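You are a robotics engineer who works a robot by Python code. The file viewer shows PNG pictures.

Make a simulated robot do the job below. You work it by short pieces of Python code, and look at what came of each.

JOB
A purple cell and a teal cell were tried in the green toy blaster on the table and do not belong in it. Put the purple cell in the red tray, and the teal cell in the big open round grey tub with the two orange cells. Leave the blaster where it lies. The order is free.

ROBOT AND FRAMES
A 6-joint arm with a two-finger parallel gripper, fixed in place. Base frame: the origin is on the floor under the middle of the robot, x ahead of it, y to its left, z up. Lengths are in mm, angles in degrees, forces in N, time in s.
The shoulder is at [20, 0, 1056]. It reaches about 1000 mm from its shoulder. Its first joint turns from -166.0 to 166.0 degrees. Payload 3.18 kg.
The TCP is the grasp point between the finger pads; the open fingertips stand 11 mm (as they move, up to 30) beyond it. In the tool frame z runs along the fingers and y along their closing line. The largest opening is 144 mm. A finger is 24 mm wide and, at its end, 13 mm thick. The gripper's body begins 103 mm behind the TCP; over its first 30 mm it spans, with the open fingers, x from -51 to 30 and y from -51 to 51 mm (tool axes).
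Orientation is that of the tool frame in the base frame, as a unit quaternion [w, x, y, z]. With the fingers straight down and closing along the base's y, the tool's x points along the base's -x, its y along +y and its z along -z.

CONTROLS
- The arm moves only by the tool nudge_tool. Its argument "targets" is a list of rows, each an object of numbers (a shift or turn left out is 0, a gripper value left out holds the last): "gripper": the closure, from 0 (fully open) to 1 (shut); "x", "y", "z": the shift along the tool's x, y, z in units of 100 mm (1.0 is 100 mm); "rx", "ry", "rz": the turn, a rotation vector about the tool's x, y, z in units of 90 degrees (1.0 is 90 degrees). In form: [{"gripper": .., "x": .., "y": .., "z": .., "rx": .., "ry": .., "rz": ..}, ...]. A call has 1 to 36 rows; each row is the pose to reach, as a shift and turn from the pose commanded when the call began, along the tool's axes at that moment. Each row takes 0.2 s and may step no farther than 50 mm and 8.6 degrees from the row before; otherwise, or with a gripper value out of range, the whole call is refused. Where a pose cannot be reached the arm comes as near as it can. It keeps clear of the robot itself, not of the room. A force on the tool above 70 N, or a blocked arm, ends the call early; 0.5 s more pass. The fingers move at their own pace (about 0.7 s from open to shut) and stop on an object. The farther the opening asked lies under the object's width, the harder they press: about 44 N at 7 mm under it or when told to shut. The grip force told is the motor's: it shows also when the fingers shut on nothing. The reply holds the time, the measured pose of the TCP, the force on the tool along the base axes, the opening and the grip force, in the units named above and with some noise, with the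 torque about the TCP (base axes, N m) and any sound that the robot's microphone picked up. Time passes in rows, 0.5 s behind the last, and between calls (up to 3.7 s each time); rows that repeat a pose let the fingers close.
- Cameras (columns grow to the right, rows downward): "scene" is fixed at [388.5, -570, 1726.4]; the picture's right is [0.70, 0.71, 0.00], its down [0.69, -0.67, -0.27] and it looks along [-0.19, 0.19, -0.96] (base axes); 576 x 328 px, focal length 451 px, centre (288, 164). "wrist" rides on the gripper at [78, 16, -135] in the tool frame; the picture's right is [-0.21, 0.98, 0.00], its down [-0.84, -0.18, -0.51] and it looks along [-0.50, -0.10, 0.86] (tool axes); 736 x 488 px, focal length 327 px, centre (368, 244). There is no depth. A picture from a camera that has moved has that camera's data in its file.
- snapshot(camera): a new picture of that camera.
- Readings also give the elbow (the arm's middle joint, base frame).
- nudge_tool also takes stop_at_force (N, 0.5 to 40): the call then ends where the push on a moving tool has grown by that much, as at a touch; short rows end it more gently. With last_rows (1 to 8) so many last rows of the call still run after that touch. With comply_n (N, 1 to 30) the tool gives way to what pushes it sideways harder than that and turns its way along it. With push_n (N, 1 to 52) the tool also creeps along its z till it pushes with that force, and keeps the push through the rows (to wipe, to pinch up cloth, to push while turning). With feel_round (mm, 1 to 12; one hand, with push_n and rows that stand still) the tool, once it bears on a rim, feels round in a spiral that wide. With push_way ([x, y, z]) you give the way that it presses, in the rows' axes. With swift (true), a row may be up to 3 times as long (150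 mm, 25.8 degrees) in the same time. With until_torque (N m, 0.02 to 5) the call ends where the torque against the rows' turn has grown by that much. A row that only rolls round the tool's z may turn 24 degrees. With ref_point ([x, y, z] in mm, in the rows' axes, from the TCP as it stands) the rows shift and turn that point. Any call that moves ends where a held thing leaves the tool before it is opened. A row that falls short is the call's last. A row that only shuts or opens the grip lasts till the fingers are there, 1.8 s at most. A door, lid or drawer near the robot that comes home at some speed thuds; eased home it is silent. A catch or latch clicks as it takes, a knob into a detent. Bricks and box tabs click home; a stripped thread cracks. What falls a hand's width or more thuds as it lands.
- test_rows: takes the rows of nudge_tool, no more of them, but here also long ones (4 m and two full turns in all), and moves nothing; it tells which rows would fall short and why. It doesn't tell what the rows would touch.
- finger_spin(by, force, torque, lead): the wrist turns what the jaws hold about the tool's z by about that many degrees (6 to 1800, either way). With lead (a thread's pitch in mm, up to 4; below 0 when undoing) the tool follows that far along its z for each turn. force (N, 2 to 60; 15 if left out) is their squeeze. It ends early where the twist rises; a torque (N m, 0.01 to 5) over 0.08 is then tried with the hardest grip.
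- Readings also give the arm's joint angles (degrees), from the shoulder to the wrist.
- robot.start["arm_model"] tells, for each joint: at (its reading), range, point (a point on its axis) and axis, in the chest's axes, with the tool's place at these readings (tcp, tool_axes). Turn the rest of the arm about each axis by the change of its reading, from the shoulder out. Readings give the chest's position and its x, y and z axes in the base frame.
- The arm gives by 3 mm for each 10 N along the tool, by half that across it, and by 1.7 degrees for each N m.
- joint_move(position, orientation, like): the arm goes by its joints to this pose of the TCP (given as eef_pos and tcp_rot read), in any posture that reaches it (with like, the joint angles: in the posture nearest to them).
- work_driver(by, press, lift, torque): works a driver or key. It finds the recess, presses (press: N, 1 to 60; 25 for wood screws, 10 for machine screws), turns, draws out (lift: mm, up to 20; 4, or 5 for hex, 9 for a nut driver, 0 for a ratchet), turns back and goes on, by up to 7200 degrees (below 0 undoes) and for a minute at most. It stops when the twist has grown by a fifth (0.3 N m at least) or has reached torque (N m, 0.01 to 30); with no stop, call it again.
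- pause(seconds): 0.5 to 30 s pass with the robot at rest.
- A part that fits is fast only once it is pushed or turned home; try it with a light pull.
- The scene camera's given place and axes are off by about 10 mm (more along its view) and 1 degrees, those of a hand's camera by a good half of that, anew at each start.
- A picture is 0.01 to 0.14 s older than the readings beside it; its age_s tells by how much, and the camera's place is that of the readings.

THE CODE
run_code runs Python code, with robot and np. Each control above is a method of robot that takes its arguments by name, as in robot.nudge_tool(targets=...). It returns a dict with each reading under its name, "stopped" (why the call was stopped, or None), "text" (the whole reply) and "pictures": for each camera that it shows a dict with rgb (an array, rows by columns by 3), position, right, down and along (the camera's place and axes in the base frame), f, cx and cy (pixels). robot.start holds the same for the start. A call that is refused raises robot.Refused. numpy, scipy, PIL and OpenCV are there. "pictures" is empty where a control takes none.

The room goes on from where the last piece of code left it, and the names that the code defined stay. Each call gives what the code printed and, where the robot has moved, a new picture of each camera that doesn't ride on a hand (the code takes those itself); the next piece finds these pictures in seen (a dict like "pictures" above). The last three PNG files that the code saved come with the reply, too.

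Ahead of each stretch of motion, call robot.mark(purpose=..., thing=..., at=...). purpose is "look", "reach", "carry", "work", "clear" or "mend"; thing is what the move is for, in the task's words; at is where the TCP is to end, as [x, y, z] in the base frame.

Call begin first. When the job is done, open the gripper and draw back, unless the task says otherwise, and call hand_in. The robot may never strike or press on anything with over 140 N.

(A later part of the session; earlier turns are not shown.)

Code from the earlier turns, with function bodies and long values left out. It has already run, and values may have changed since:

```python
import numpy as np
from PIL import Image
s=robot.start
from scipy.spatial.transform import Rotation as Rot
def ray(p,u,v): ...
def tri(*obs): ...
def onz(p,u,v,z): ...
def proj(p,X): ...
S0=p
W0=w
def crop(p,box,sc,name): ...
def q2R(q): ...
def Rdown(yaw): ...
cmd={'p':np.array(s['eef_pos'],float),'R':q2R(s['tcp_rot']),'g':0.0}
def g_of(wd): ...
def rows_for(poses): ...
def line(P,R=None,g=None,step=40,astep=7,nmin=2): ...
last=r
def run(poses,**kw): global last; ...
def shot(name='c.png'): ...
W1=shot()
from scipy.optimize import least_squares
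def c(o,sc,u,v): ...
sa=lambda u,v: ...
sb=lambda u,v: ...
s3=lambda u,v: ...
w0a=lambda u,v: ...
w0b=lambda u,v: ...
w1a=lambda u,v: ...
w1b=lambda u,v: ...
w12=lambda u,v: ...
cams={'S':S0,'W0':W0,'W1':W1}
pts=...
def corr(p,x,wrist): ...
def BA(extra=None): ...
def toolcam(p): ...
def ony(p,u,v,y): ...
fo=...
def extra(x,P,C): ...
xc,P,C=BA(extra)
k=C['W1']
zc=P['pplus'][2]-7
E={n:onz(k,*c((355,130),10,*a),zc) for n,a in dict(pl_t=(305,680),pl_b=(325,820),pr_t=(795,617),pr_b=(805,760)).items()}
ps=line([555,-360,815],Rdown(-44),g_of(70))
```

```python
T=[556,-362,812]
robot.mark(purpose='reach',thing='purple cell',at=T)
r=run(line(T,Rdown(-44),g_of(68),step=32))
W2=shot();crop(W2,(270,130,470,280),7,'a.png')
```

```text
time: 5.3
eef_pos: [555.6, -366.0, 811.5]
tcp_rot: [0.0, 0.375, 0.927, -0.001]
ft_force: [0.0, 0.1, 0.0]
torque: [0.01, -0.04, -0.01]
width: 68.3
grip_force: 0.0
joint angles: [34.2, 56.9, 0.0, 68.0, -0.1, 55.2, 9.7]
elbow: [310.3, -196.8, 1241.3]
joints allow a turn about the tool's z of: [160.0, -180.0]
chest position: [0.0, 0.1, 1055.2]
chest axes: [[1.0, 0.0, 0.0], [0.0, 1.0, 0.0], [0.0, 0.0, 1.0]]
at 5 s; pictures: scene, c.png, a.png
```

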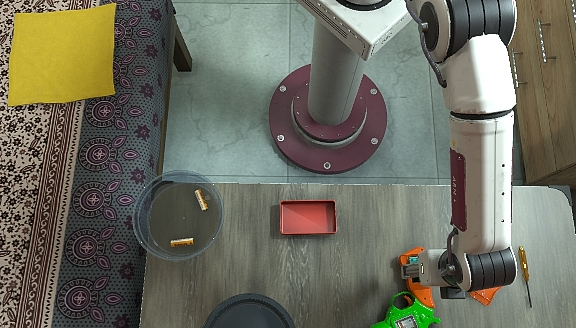

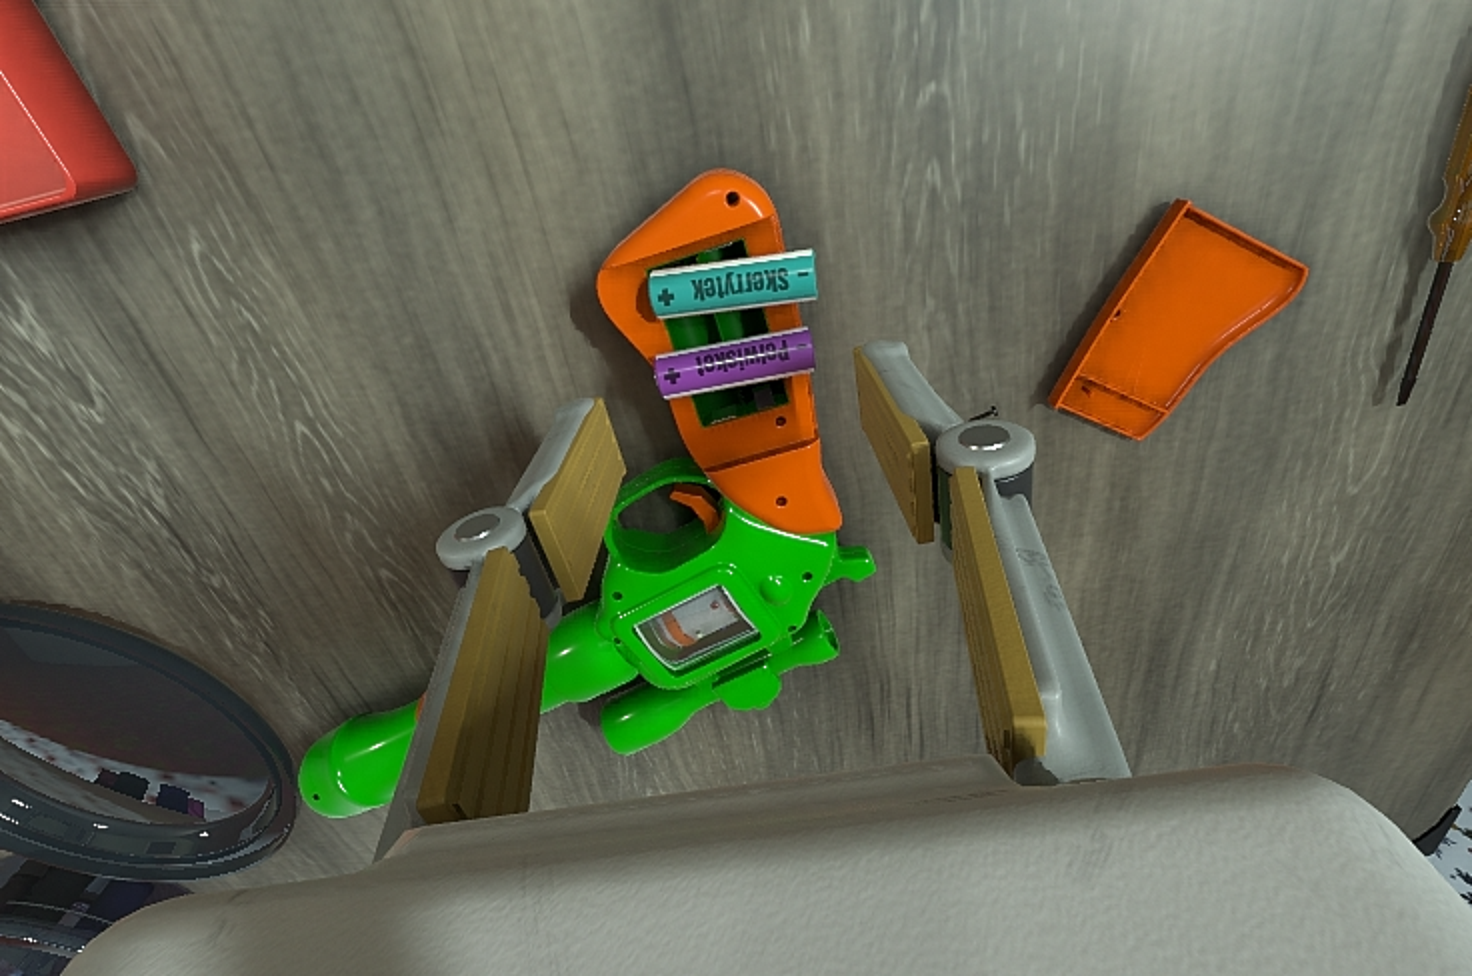

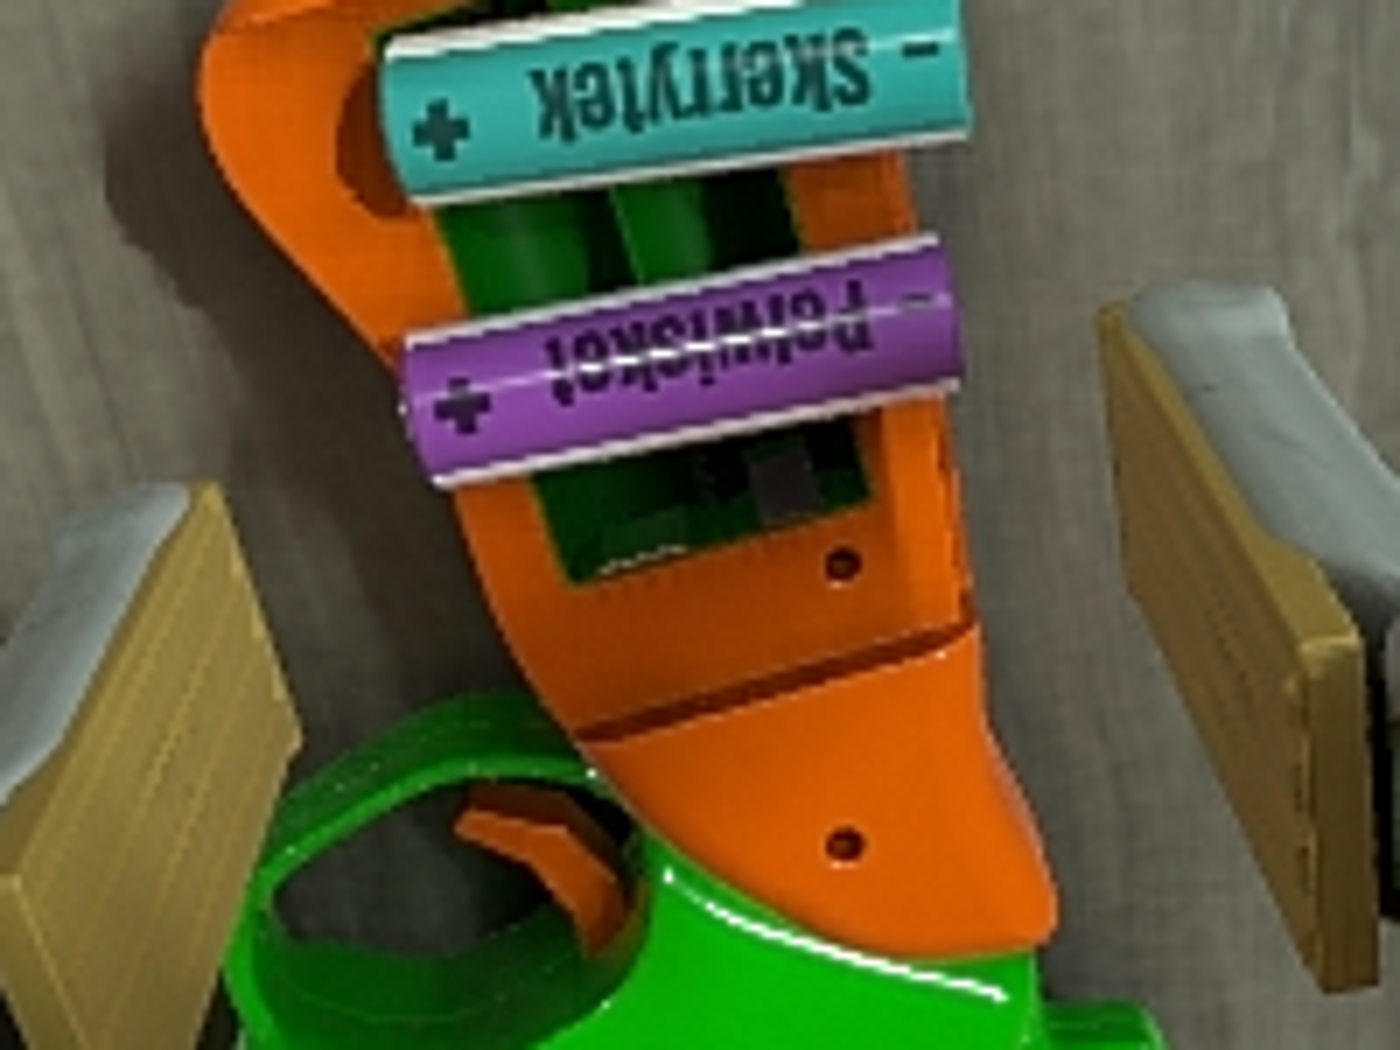

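```python
cmd.update(p=np.array(last['eef_pos'],float),R=q2R(last['tcp_rot']))
cams['W2']=W2
w2a=lambda u,v:('W2',)+c((270,130),7,u,v); w22=lambda u,v:('W2',u/2,v/2)
for n,o in dict(h1=w22(733,199),h2=w2a(843,564),h3=w2a(845,845),h4=w22(807,577),h5=w22(617.5,596),tplus=w2a(441,129),pplus=w2a(462,406),sdtip=w22(1402,405),cov1=w22(1183,199),cov2=w22(1309,270)).items(): pts[n].append(o)
pts['pminus']=[w1b(772,684),w2a(917,303)]
pts['bayBL']=[w1b(410,905),w2a(572,587)];pts['bayBR']=[w1b(695,840),w2a(875,499)]
pts['bayTR']=[w1b(617,345),w22(744,239)];pts['bayTL']=[w1b(302,413),w2a(368,35)]
fo['W2']=(68.3,[((1,1),c((270,130),7,1097,315)),((-1,1),c((270,130),7,1126,585)),((1,-1),c((270,130),7,217,482)),((-1,-1),c((270,130),7,305,742))])
xc,P,C=BA(extra);print(extra.sol)
k=C['W2'];zc=(P['pplus'][2]+P['pminus'][2])/2-7
E={n:onz(k,*c((270,130),7,*a),zc) for n,a in dict(pl_t=(405,337),pl_b=(437,492),pr_t=(937,232),pr_b=(961,390)).items()}
print(E,np.mean(list(E.values()),0))
crop(W2,(300,105,420,215),10,'a.png')
```

```text
[ -0.83 -17.    17.53  -0.39   0.2    0.09  -4.34  -1.39  -0.07   0.04
  -0.34  -0.4 ] 20.71461348507922
tTL [ 231.2 -469.   741.5] [0.6, 0.7, 0.1]
tTR [ 317.2 -378.6  741.2] [0.6, 1.5, 0.2]
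tBR [ 371.7 -431.2  741. ] [0.6, 0.7, 0.2]
tBL [ 285.6 -521.4  741.4] [0.4, 1.1, 0.4]
h1 [ 526.7 -324.1  744.5] [0.3, 0.1, 0.1]
h2 [ 580.5 -373.5  740.8] [0.1, 0.2, 0.1]
h3 [ 597.7 -396.9  746.6] [0.2, 0.1, 0.0]
h4 [ 626.4 -418.6  746.9] [0.1, 0.5, 0.3]
h5 [ 570.3 -467.7  748.1] [0.4, 0.7, 0.2]
tplus [ 525.2 -357.   750.5] [0.3, 0.3, 0.2]
pplus [ 539.  -375.2  755.6] [0.3, 0.2, 0.1]
sdtip [ 775.2 -243.   719.4] [0.8, 0.7, 0.4]
cov1 [ 647.3 -245.   718.4] [0.4, 0.1, 0.1]
cov2 [ 704.2 -233.8  715. ] [0.5, 0.3, 0.2]
b1 [ 147.2 -153.4   24.9] [0.1, 0.1]
b2 [208.1  53.6  24.8] [0.3, 0.2]
b3 [ -64.4 -204.7   24.9] [0.2, 0.1]
nub [ 102.9 -651.5  720.9] [0.0, 0.0]
oc1 [ 101.8 -595.4  729.8] [0.0, 0.0]
pminus [ 566.2 -345.   755.5] [0.1, 0.1]
bayBL [ 559.6 -390.3  741.8] [0.1, 0.0]
bayBR [ 579.  -366.2  740.5] [0.0, 0.0]
bayTR [ 535.9 -331.8  740.3] [0.1, 0.0]
bayTL [ 516.2 -356.3  740.2] [0.2, 0.1]
{'W0': array([71.77149434, 11.05695879]), 'W1': array([37.37472532, 27.08068015]), 'W2': array([34.59367473, 32.59044293])}
{'pl_t': array([ 532.2, -375.1,  748.6]), 'pl_b': array([ 542.4, -386.3,  748.6]), 'pr_t': array([ 565.7, -340.4,  748.6]), 'pr_b': array([ 576.4, -350.7,  748.6])} [ 554.175 -363.125  748.6  ]
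at 5 s; pictures: a.png
```

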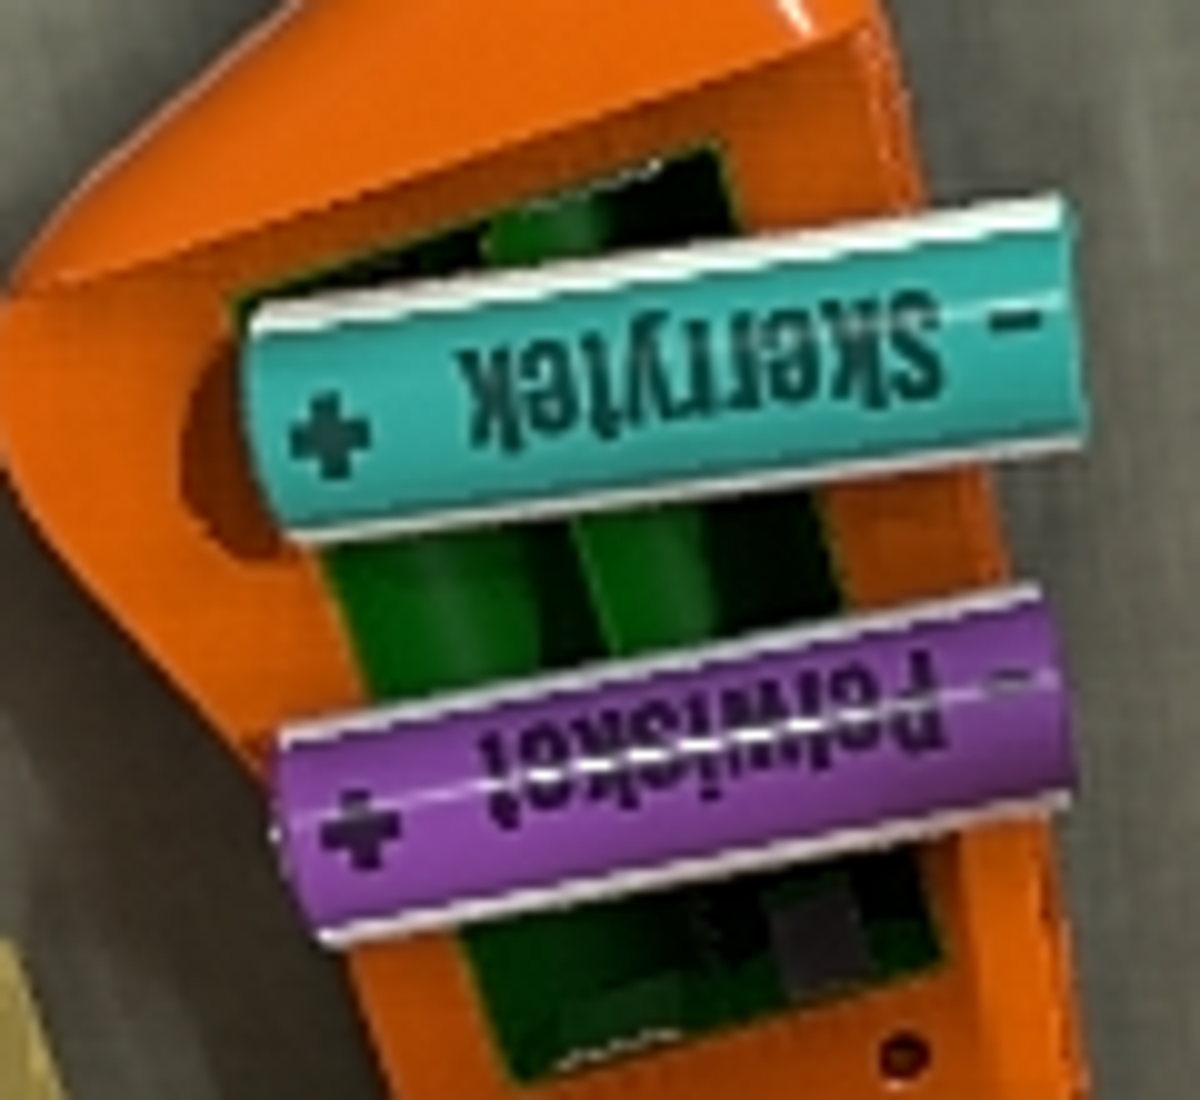

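```python
for W in (W0,W1,W2):
    t=toolcam(W);print(t['position'].round(1),t['along'].round(4),t['right'].round(4),W['position'])
for i in range(4):
    rr=robot.snapshot(camera='wrist');print(rr['pictures']['wrist']['position'],rr['pictures']['wrist']['along'],rr['text'])
```

```text
[  76.8   16.2 -136.3] [-0.4945 -0.1038  0.863 ] [-0.2074  0.9783 -0.0012] [  -5.5 -419.4 1104.8]
[  76.3   16.6 -135.8] [-0.4955 -0.1053  0.8622] [-2.067e-01  9.784e-01  7.000e-04] [ 432.4 -279.3 1053.1]
[  78.2   17.4 -134.6] [-0.4964 -0.105   0.8618] [-0.2048  0.9787  0.0012] [ 511.6 -298.9  946. ]
[ 511.6 -298.9  946. ] [ 0.2831 -0.4222 -0.8612] taken
[ 511.6 -298.9  946. ] [ 0.2831 -0.4222 -0.8612] taken
[ 511.6 -298.9  946. ] [ 0.2831 -0.4222 -0.8612] taken
[ 511.6 -298.9  946. ] [ 0.2831 -0.4222 -0.8612] taken
at 5 s; pictures: none, as the robot has not moved
```

```python
MOUNT=np.array([77.1,16.7,-135.6])
def fix(W):
    W['eef_read']=W.get('eef_read',W['eef']);W['eef']=W['position']-W['R'].apply(MOUNT)
for W in (W0,W1,W2): fix(W)
xc,P,C=BA(extra);print(extra.sol)
k=C['W2'];zc=(P['pplus'][2]+P['pminus'][2])/2-7
E={n:onz(k,*c((270,130),7,*a),zc) for n,a in dict(pl_t=(405,337),pl_b=(437,492),pr_t=(937,232),pr_b=(961,390)).items()}
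pc=np.mean(list(E.values()),0);ax=(E['pr_t']+E['pr_b']-E['pl_t']-E['pl_b'])/2
print(pc,ax,np.linalg.norm(ax),np.degrees(np.arctan2(ax[1],ax[0])),W2['eef'],W2['eef_read'])
from PIL import ImageDraw
def foot(k,ctr,yaw,ws,box,sc,name):
    im=Image.fromarray(k['rgb']).crop(box);im=im.resize((im.width*sc,im.height*sc),Image.BICUBIC);d=ImageDraw.Draw(im);R=Rdown(yaw)
    for wd,col in zip(ws,('yellow','red')):
        for sg in(1,-1):
            q=[tuple((proj(k,ctr+R.apply([x,sg*y,0]))-box[:2])*sc) for x,y in((12,wd/2),(12,wd/2+13),(-12,wd/2+13),(-12,wd/2),(12,wd/2))]
            d.line(q,fill=col,width=2)
    im.save(name)
foot(k,np.array([pc[0]+.3,pc[1]-1.3,743.5]),-44,(64,50.5),(280,100,450,260),7,'a.png')
```

```text
[ -0.78 -17.09  18.38  -0.39   0.19   0.07  -4.57  -1.38  -1.05   0.04
  -0.34  -0.38] 19.90242470528068
tTL [ 231.3 -469.1  742.5] [0.6, 0.7, 0.1]
tTR [ 317.4 -378.7  742.2] [0.6, 1.5, 0.2]
tBR [ 371.8 -431.3  742.1] [0.6, 0.7, 0.2]
tBL [ 285.7 -521.4  742.5] [0.4, 1.1, 0.4]
h1 [ 526.9 -324.3  745.5] [0.3, 0.1, 0.1]
h2 [ 580.7 -373.7  741.8] [0.1, 0.2, 0.1]
h3 [ 597.8 -397.   747.6] [0.2, 0.1, 0.0]
h4 [ 626.5 -418.8  747.9] [0.1, 0.5, 0.3]
h5 [ 570.4 -467.9  749.1] [0.4, 0.6, 0.2]
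tplus [ 525.3 -357.1  751.4] [0.3, 0.3, 0.2]
pplus [ 539.1 -375.3  756.6] [0.3, 0.2, 0.1]
sdtip [ 775.4 -243.3  720.4] [0.8, 0.7, 0.4]
cov1 [ 647.5 -245.2  719.4] [0.4, 0.1, 0.1]
cov2 [ 704.4 -234.   716. ] [0.5, 0.3, 0.2]
b1 [ 147.5 -153.4   26. ] [0.1, 0.1]
b2 [208.5  53.6  25.9] [0.3, 0.2]
b3 [ -64.1 -204.6   26. ] [0.2, 0.1]
nub [ 103.1 -651.4  721.9] [0.0, 0.0]
oc1 [ 102.  -595.4  730.8] [0.0, 0.0]
pminus [ 566.4 -345.2  756.5] [0.1, 0.1]
bayBL [ 559.8 -390.5  742.7] [0.1, 0.1]
bayBR [ 579.2 -366.4  741.4] [0.0, 0.0]
bayTR [ 536.1 -331.9  741.3] [0.0, 0.0]
bayTL [ 516.3 -356.5  741.1] [0.2, 0.1]
{'W0': array([71.93002127, 11.09643805]), 'W1': array([37.69153803, 27.6919138 ]), 'W2': array([33.94860919, 27.50409649])}
[ 554.325 -363.3    749.6  ] [33.75 35.1   0.  ] 48.69365975155291 46.12330271407538 [ 555.30174708 -364.76048122  810.48906201] [ 555.6 -366.   811.5]
at 5 s; pictures: a.png
```

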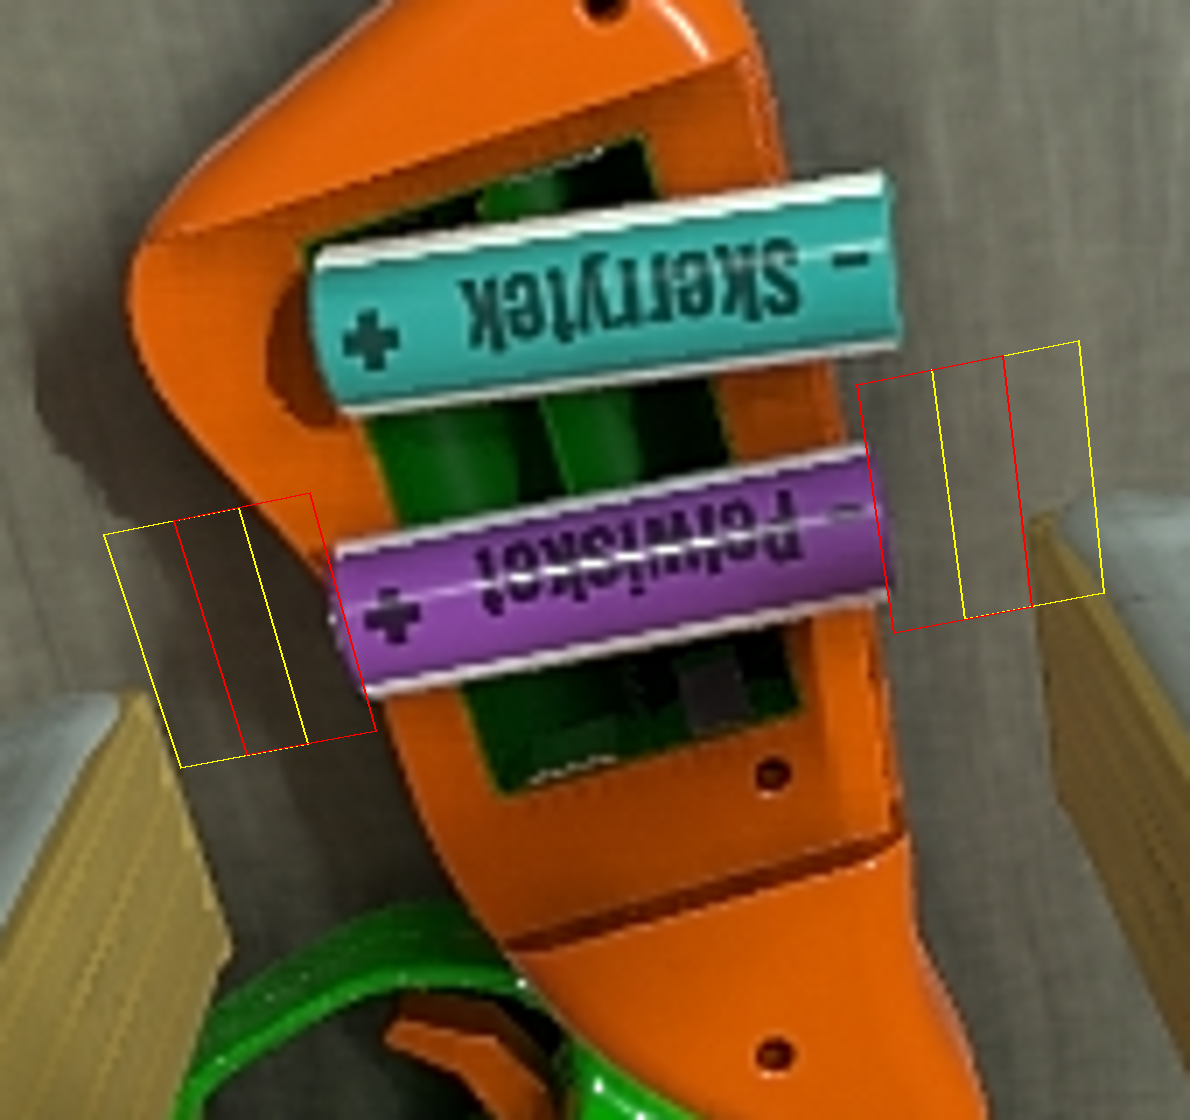

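```python
cmd['p']=W2['eef'].copy()
T=[555.2,-365.1,773.4]
robot.mark(purpose='reach',thing='purple cell',at=T)
r=run(line(T,None,g_of(62),step=14),stop_at_force=5)
W3=shot();fix(W3);print(W3['eef']);crop(W3,(280,110,460,270),7,'a.png')
```

```text
time: 7.3
eef_pos: [556.6, -364.6, 776.3]
tcp_rot: [0.0, 0.375, 0.927, -0.002]
ft_force: [-0.2, -0.7, 0.6]
torque: [-0.02, 0.0, 0.02]
width: 62.4
grip_force: 0.1
joint angles: [34.1, 60.0, 0.0, 68.1, -0.1, 51.9, 9.8]
elbow: [315.4, -204.4, 1218.9]
joints allow a turn about the tool's z of: [160.0, -180.0]
chest position: [0.0, 0.1, 1055.2]
chest axes: [[1.0, 0.0, 0.0], [0.0, 1.0, 0.0], [0.0, 0.0, 1.0]]
[ 555.30014301 -363.91164649  776.2786659 ]
at 7 s; pictures: scene, c.png, a.png
```

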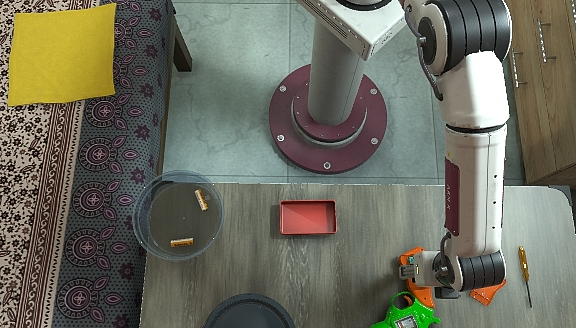

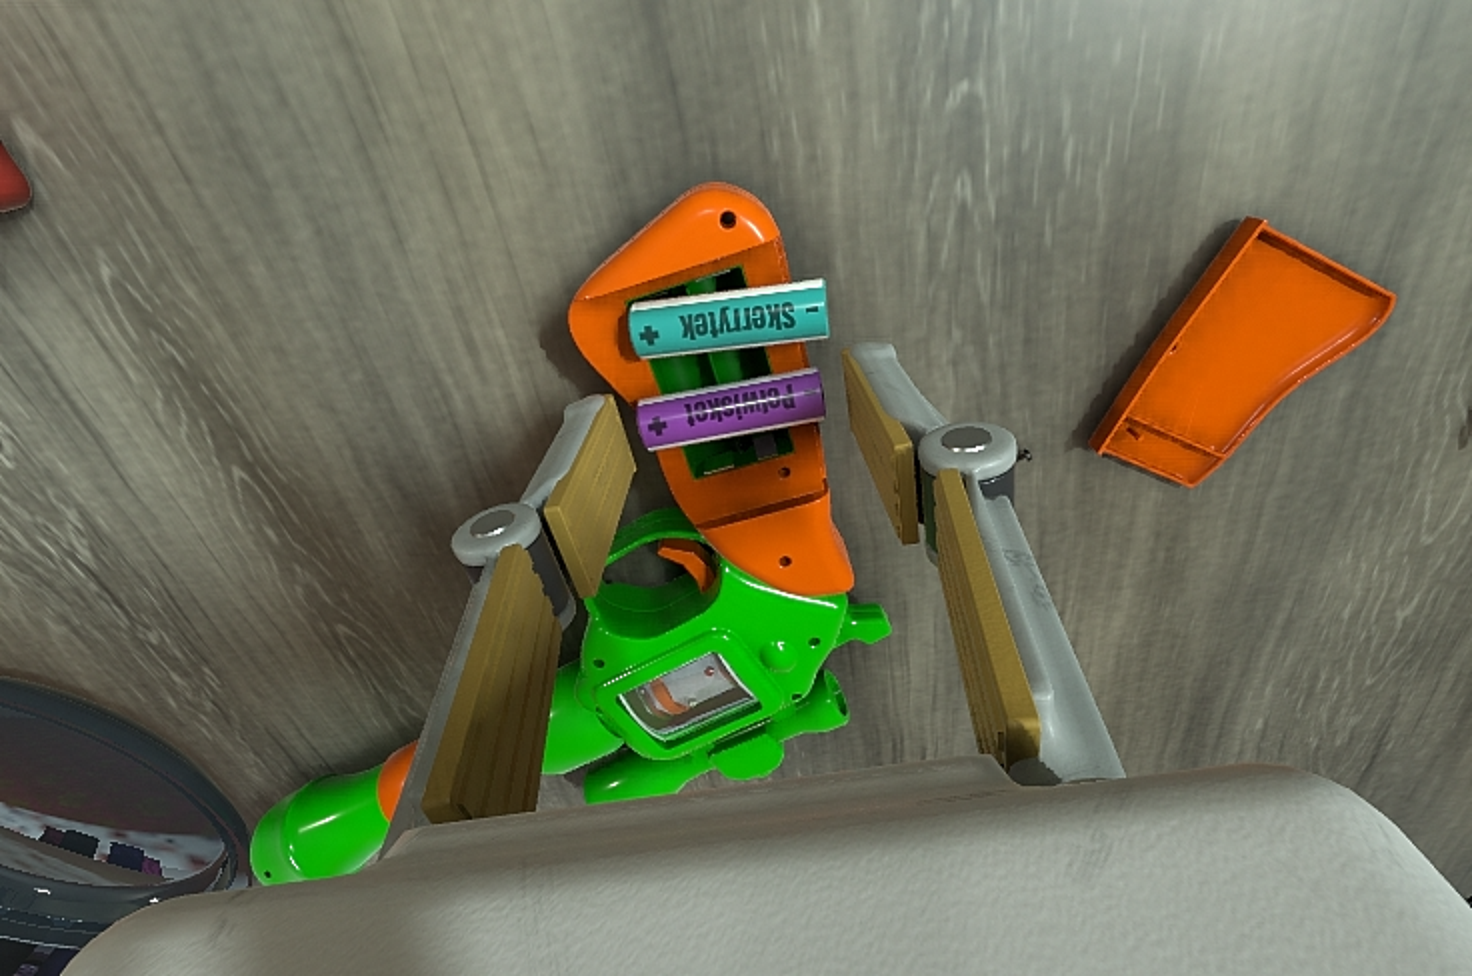

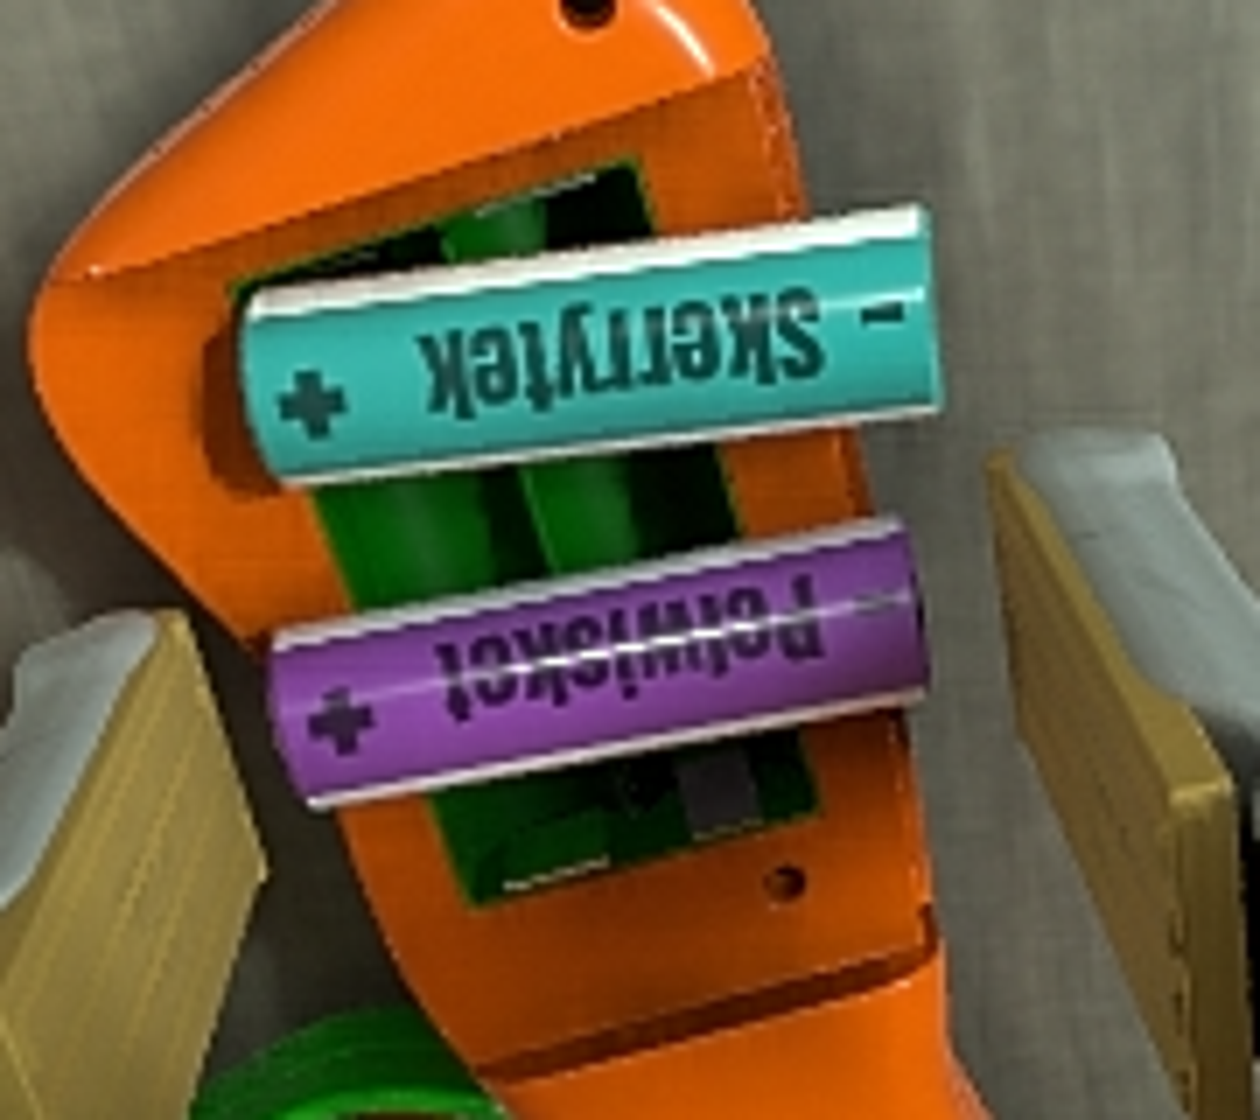

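```python
w3a=lambda u,v:('W3',)+c((280,110),7,u,v); w32=lambda u,v:('W3',u/2,v/2)
o3=dict(h1=w32(728,219),h2=w3a(785,884),h3=w32(784,561.5),h4=w32(814,641),h5=w32(599,663),tplus=w3a(313,403),pplus=w3a(341,721),pminus=w3a(880,602),bayBL=w3a(470,910),bayBR=w3a(823,812),bayTR=w3a(637,157),bayTL=w3a(225,288),cov1=w32(1254,216),cov2=w32(1397,297))
def pnp(W,obs):
    k=corr(W,xc,True)
    def res(x):
        q=dict(k);q['position']=k['position']+x[:3];dR=Rot.from_rotvec(x[3:],degrees=True)
        for a in('right','down','along'): q[a]=dR.apply(k[a])
        return np.concatenate([(proj(q,P[n])-o[1:])/.4 for n,o in obs.items()]+[x[3:]/.15])
    f=least_squares(res,np.zeros(6),loss='soft_l1');print('pnp',f.x.round(2),f.cost,W['eef']+f.x[:3]);return f.x
d=pnp(W3,o3)
cams['W3']=W3
for n,o in o3.items(): pts[n].append(o)
pts['tminus']=[w2a(920,50),w3a(882,314),sb(716,313)]
xc,P,C=BA(extra);print(extra.sol)
```

```text
pnp [ 0.52 -0.39 -1.25 -0.04 -0.02  0.06] 8.635332539247415 [ 555.81525857 -364.29869291  775.0313122 ]
[  1.36 -16.54  18.07  -0.42   0.31   0.13  -4.93  -1.29  -0.85   0.06
  -0.25  -0.36] 31.627860710456467
tTL [ 230.9 -469.2  742.1] [0.5, 0.8, 0.1]
tTR [ 317.1 -378.8  741.8] [0.6, 1.6, 0.2]
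tBR [ 371.6 -431.4  741.6] [0.7, 0.8, 0.2]
tBL [ 285.4 -521.5  742.1] [0.5, 1.1, 0.4]
h1 [ 526.6 -324.2  745.2] [0.3, 0.2, 0.7, 0.6]
h2 [ 580.3 -373.6  742.1] [0.1, 0.1, 0.3, 0.2]
h3 [ 597.3 -396.9  748. ] [0.2, 0.1, 0.4, 0.4]
h4 [ 626.2 -418.8  747.6] [0.1, 0.6, 0.2, 0.3]
h5 [ 570.  -467.6  749.4] [0.5, 0.7, 0.3, 0.5]
tplus [ 525.1 -357.1  751.2] [0.3, 0.3, 0.2, 0.3]
pplus [ 539.  -375.4  756.3] [0.3, 0.2, 0.3, 0.2]
sdtip [ 774.6 -243.6  720.5] [0.9, 0.7, 0.4]
cov1 [ 646.3 -245.5  721. ] [0.4, 0.2, 0.5, 0.4]
cov2 [ 701.6 -234.7  719.3] [0.8, 0.1, 1.0, 0.6]
b1 [ 145.9 -154.8   29. ] [0.1, 0.1]
b2 [206.7  51.5  29. ] [0.3, 0.1]
b3 [ -65.1 -205.8   29. ] [0.1, 0.1]
nub [ 102.9 -651.8  721.3] [0.0, 0.0]
oc1 [ 101.8 -595.6  730.3] [0.0, 0.0]
pminus [ 567.3 -345.7  753.6] [0.2, 0.3, 0.3]
bayBL [ 559.2 -390.1  743.9] [0.1, 0.5, 0.3]
bayBR [ 578.9 -366.4  741.7] [0.2, 0.2, 0.2]
bayTR [ 536.1 -331.9  740.2] [0.2, 0.5, 0.6]
bayTL [ 516.  -356.4  741.9] [0.4, 0.6, 0.5]
tminus [ 553.4 -327.9  757.3] [0.4, 0.2, 0.6]
{'W0': array([71.80580079, 11.13318362]), 'W1': array([37.63896572, 27.75416415]), 'W2': array([33.90122269, 27.56655716])}
at 7 s; pictures: none, as the robot has not moved
```

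```python
cmd['p']=np.array([555.7,-364.4,775.3])
T=[555.6,-364.6,773.8]
robot.mark(purpose='reach',thing='purple cell',at=T)
ps=[(np.array(T),cmd['R'],g_of(wd)) for wd in (55,50,45.5,45.5)]
r=run(ps)
W4=shot();fix(W4);print(W4['eef']);crop(W4,(280,110,460,270),7,'c.png')
```

```text
time: 8.5
eef_pos: [556.1, -364.8, 775.4]
tcp_rot: [0.0, 0.373, 0.928, -0.001]
ft_force: [-0.7, 0.4, 3.3]
mean force: [-0.53, -0.19, 2.71]
torque: [-0.04, 0.03, -0.03]
width: 50.3
grip_force: 26.1
joint angles: [34.1, 60.1, 0.0, 68.1, -0.2, 51.8, 9.8]
elbow: [317.3, -204.4, 1222.1]
joints allow a turn about the tool's z of: [160.0, -180.0]
chest position: [0.0, 0.1, 1055.2]
chest axes: [[1.0, 0.0, 0.0001], [0.0, 1.0, 0.0], [-0.0001, 0.0, 1.0]]
[ 555.69433618 -364.06476146  774.08875513]
at 9 s; pictures: scene, c.png
```

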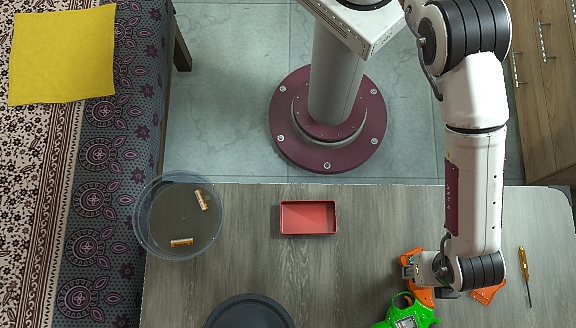

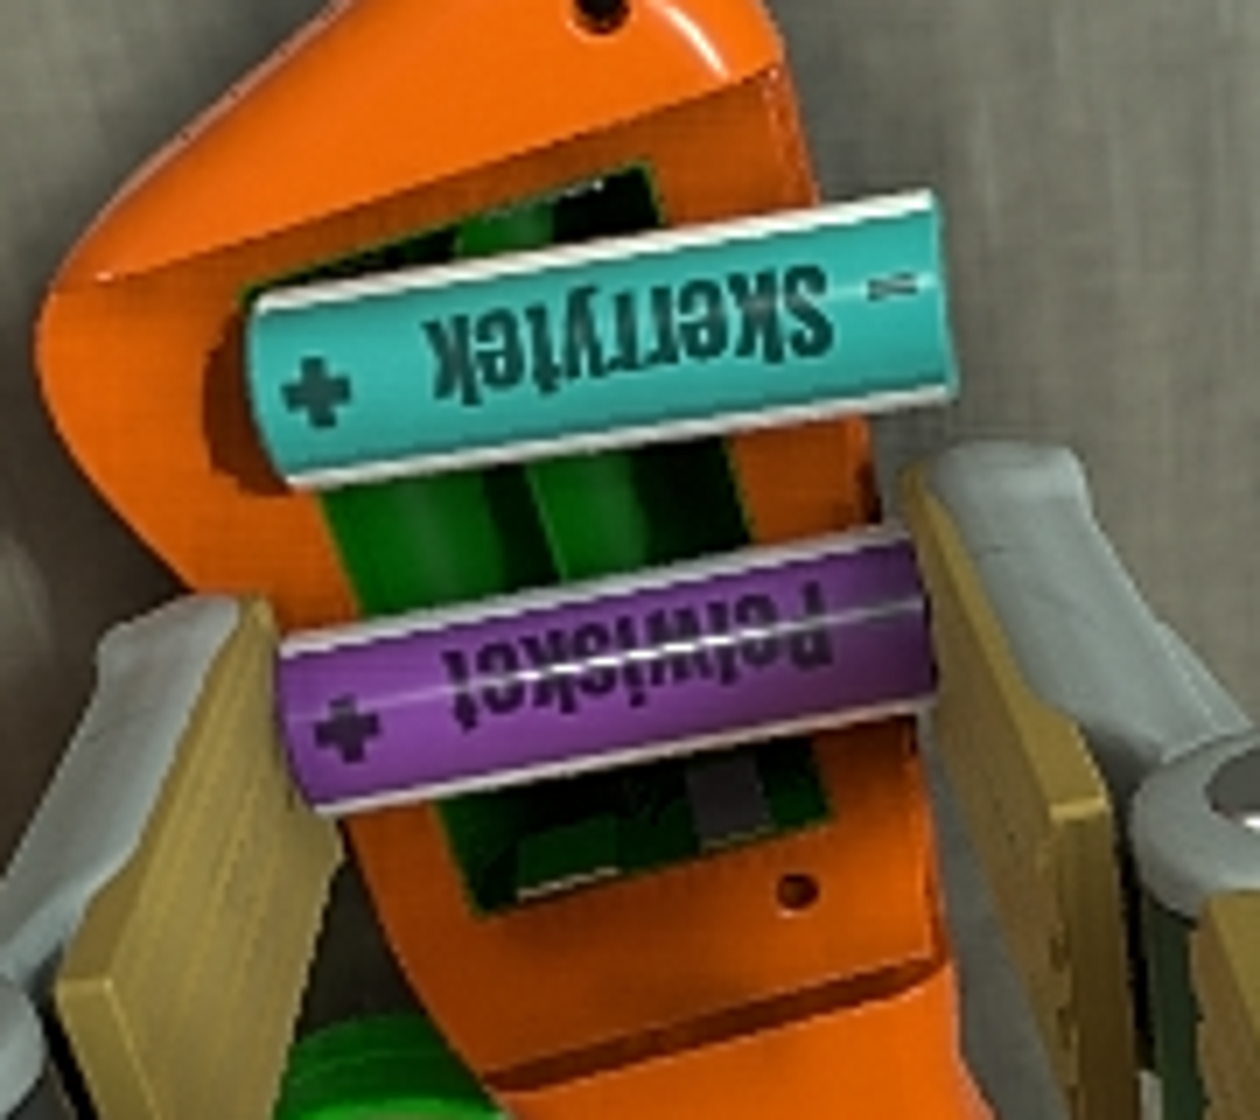

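```python
from scipy.interpolate import BSpline
def arc(ctrl,R=None,g=None,step=40,astep=7.5,rspan=(0,1),gspan=(0,1),n=None):
    pts_=np.vstack([cmd['p']]+[np.array(q,float) for q in ctrl]);k=2
    kn=np.r_[[0]*k,np.linspace(0,1,len(pts_)-k+1),[1]*k];Q=BSpline(kn,pts_,k)(np.linspace(0,1,600))
    L=np.r_[0,np.cumsum(np.linalg.norm(np.diff(Q,axis=0),axis=1))]
    R=cmd['R'] if R is None else R;g=cmd['g'] if g is None else g;rv=(cmd['R'].inv()*R).as_rotvec()
    sm=lambda t:(lambda t:t*t*(3-2*t))(np.clip(t,0,1))
    n=n or int(np.ceil(1.5*max(L[-1]/step,np.degrees(np.linalg.norm(rv))/astep/(rspan[1]-rspan[0]))))
    out=[]
    for i in range(1,n+1):
        t=i/n;l=sm(t)*L[-1]
        out.append((np.array([np.interp(l,L,Q[:,j]) for j in range(3)]),cmd['R']*Rot.from_rotvec(rv*sm((t-rspan[0])/(rspan[1]-rspan[0]))),cmd['g']+(g-cmd['g'])*sm((t-gspan[0])/(gspan[1]-gspan[0]))))
    return out
T=[301,-450,772]
ps=arc([[555,-364,805],[500,-383,825],[301,-450,825],T],step=36)
print(np.array([q[0] for q in ps]).round())
robot.mark(purpose='carry',thing='purple cell',at=T)
r=run(ps)
W5=shot();fix(W5);print(W5['eef'])
```

```text
[[ 555. -365.  778.]
 [ 553. -365.  791.]
 [ 541. -369.  807.]
 [ 519. -376.  817.]
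 [ 491. -386.  822.]
 [ 460. -396.  824.]
 [ 428. -407.  825.]
 [ 396. -418.  825.]
 [ 365. -428.  823.]
 [ 337. -438.  817.]
 [ 316. -445.  805.]
 [ 304. -449.  789.]
 [ 301. -450.  777.]
 [ 301. -450.  772.]]
time: 11.8
eef_pos: [301.4, -450.6, 774.0]
tcp_rot: [0.001, 0.374, 0.927, -0.001]
ft_force: [-0.1, 0.6, 0.2]
torque: [-0.03, 0.03, 0.02]
width: 50.3
grip_force: 26.1
joint angles: [58.0, 46.6, 0.0, 99.6, -0.1, 33.7, -14.0]
elbow: [185.1, -264.9, 1298.3]
joints allow a turn about the tool's z of: [180.0, -160.0]
chest position: [0.0, 0.1, 1055.2]
chest axes: [[1.0, 0.0, 0.0], [0.0, 1.0, 0.0], [0.0, 0.0, 1.0]]
[ 301.97500478 -449.08061703  773.7198011 ]
at 12 s; pictures: scene, c.png
```

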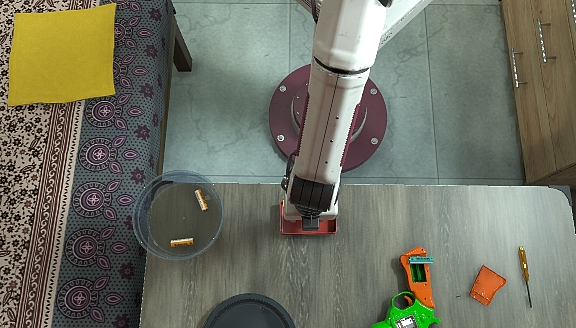

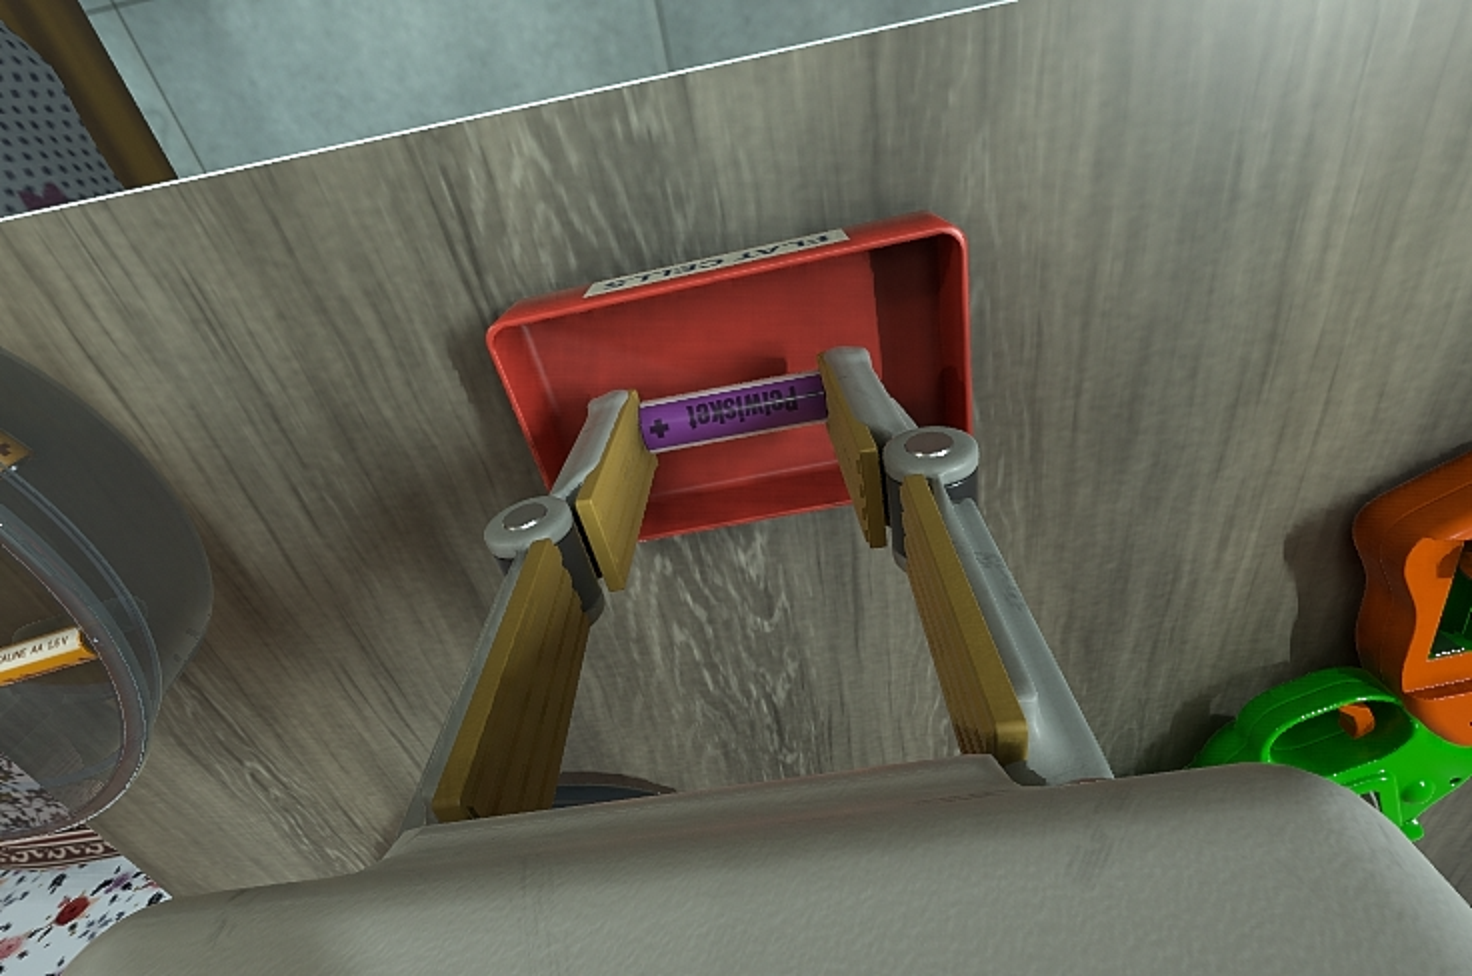

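```python
T=[301,-450,742]
robot.mark(purpose='carry',thing='purple cell',at=[301,-450,749])
p0=cmd['p'].copy()
ps=[(np.array([301,-450,z],float),cmd['R'],cmd['g']) for z in (767,762,757,753,750,747.5,745,743,741)]
r=run(ps,stop_at_force=2.5)
W6=shot();fix(W6);print(W6['eef'])
```

```text
time: 13.5
eef_pos: [302.6, -450.9, 754.9]
tcp_rot: [0.001, 0.374, 0.927, 0.0]
ft_force: [0.5, -0.4, 0.2]
torque: [0.04, -0.06, 0.02]
width: 50.3
grip_force: 25.7
joint angles: [58.0, 48.9, 0.0, 99.2, 0.0, 31.8, -14.1]
elbow: [191.6, -275.3, 1285.1]
joints allow a turn about the tool's z of: [180.0, -160.0]
chest position: [0.0, 0.1, 1055.2]
chest axes: [[1.0, 0.0, 0.0], [0.0, 1.0, 0.0], [0.0, 0.0, 1.0]]
stopped in row 6: the force on the tool changed by as much as was asked; the commanded pose now lies on the row's line, as far along as the tool got
[ 302.27651455 -450.22925183  755.03082688]
at 14 s; pictures: scene, c.png
```

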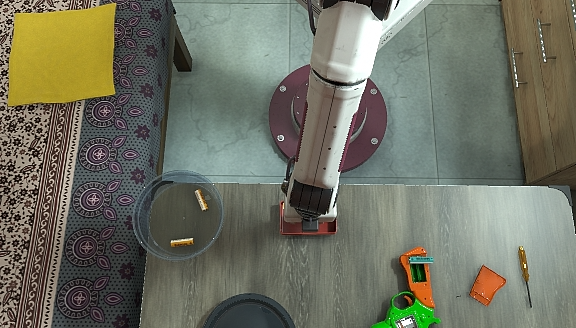

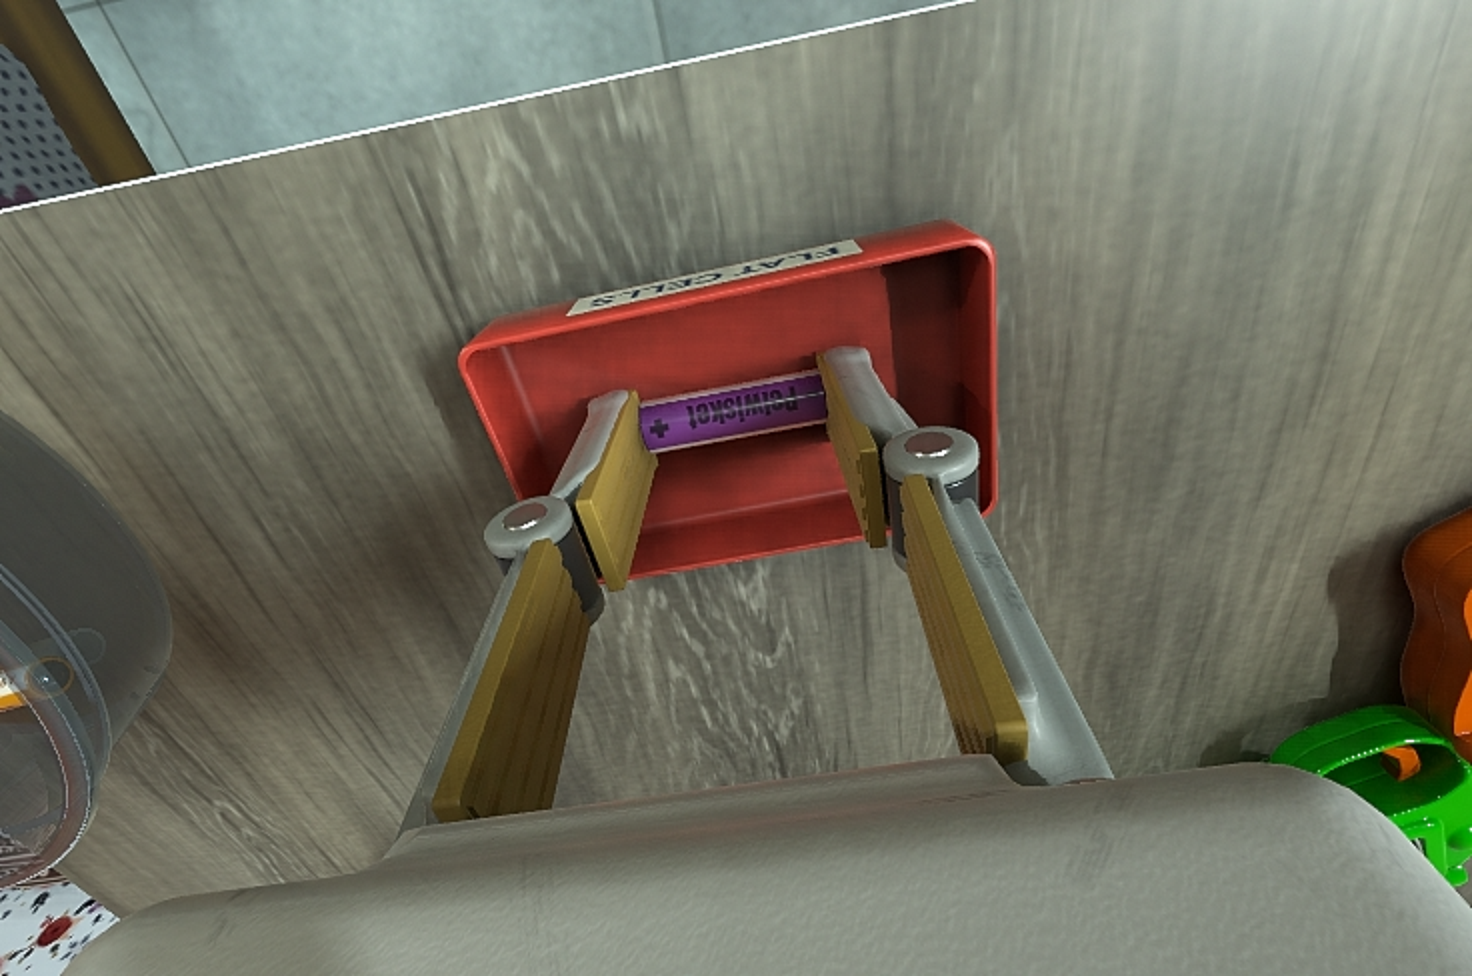

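```python
K4,K5,K6=[corr(W,xc,True) for W in (W4,W5,W6)]
# tray floor: far floor edge seen in W1 and W6
nrm=np.array([0.723,-0.691,0])
for z in (714,718,722,726):
    print(z,onz(C['W1'],*c((30,35),7,900,738),z)@nrm,onz(K6,375,254,z)@nrm,onz(K5,375,241,z)@nrm)
print('stepR',tri((C['W1'],*w1b(722,287)[1:]),(C['W2'],*c((300,105),10,872,22)),(C['W3'],*w3a(765,60)[1:])))
print('stepL',tri((C['W1'],*w1b(160,412)[1:]),(C['W2'],*c((300,105),10,15,300)),(C['W3'],*w3a(50,287)[1:])))
cc=lambda u,v:c((280,110),7,u,v)
a=(onz(K4,*cc(256,294),744)+onz(K4,*cc(290,493),744))/2;b=(onz(K4,*cc(936,188),751)+onz(K4,*cc(958,398),751))/2
print(a,b,np.linalg.norm(b-a),np.degrees(np.arctan2(*(b-a)[[1,0]])))
# tub rim
rimS=[c((120,160),6,*q) for q in [(370,60),(560,140),(625,310),(565,480),(340,605),(125,500),(75,360),(145,160)]]
rimW=[c((60,70),4,*q) for q in [(380,160),(190,225),(90,420),(160,620),(330,770),(760,780),(855,560),(790,350),(600,200)]]
def res(x):
    return [np.linalg.norm((lambda o,d:o+d*(x[2]-o[2])/d[2])(*ray(k,*q))[:2]-x[:2])-x[3] for k,L in((C['S'],rimS),(C['W0'],rimW)) for q in L]
f=least_squares(res,[103,-651,800,90]);print(f.x,f.fun.round(1))
crop(seen['scene'],(390,235,450,295),14,'a.png')
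```

```text
714 563.4706 569.2546 569.7044
718 562.8212 566.6467 567.4484
722 562.2441 564.1802 565.1233
726 561.5947 561.6446 562.7982
stepR (array([ 539.2, -321. ,  743.6]), [0.1, 0.2, 0.3])
stepL (array([ 505.3, -364.8,  739.3]), [0.5, 0.5, 0.4])
[ 522.9 -360.6  744. ] [ 557.5  -325.45  751.  ] 49.81648823431853 45.45178531361258
[ 102.3020557  -650.62365005  775.43163106  100.3314914 ] [-2.4 -1.2 -1.  -2.   0.3 -0.8 -0.5 -0.4 -1.6 -3.5  0.2  2.9  2.3 -1.6
 -0.4  6.1  3.7]
at 14 s; pictures: a.png
```

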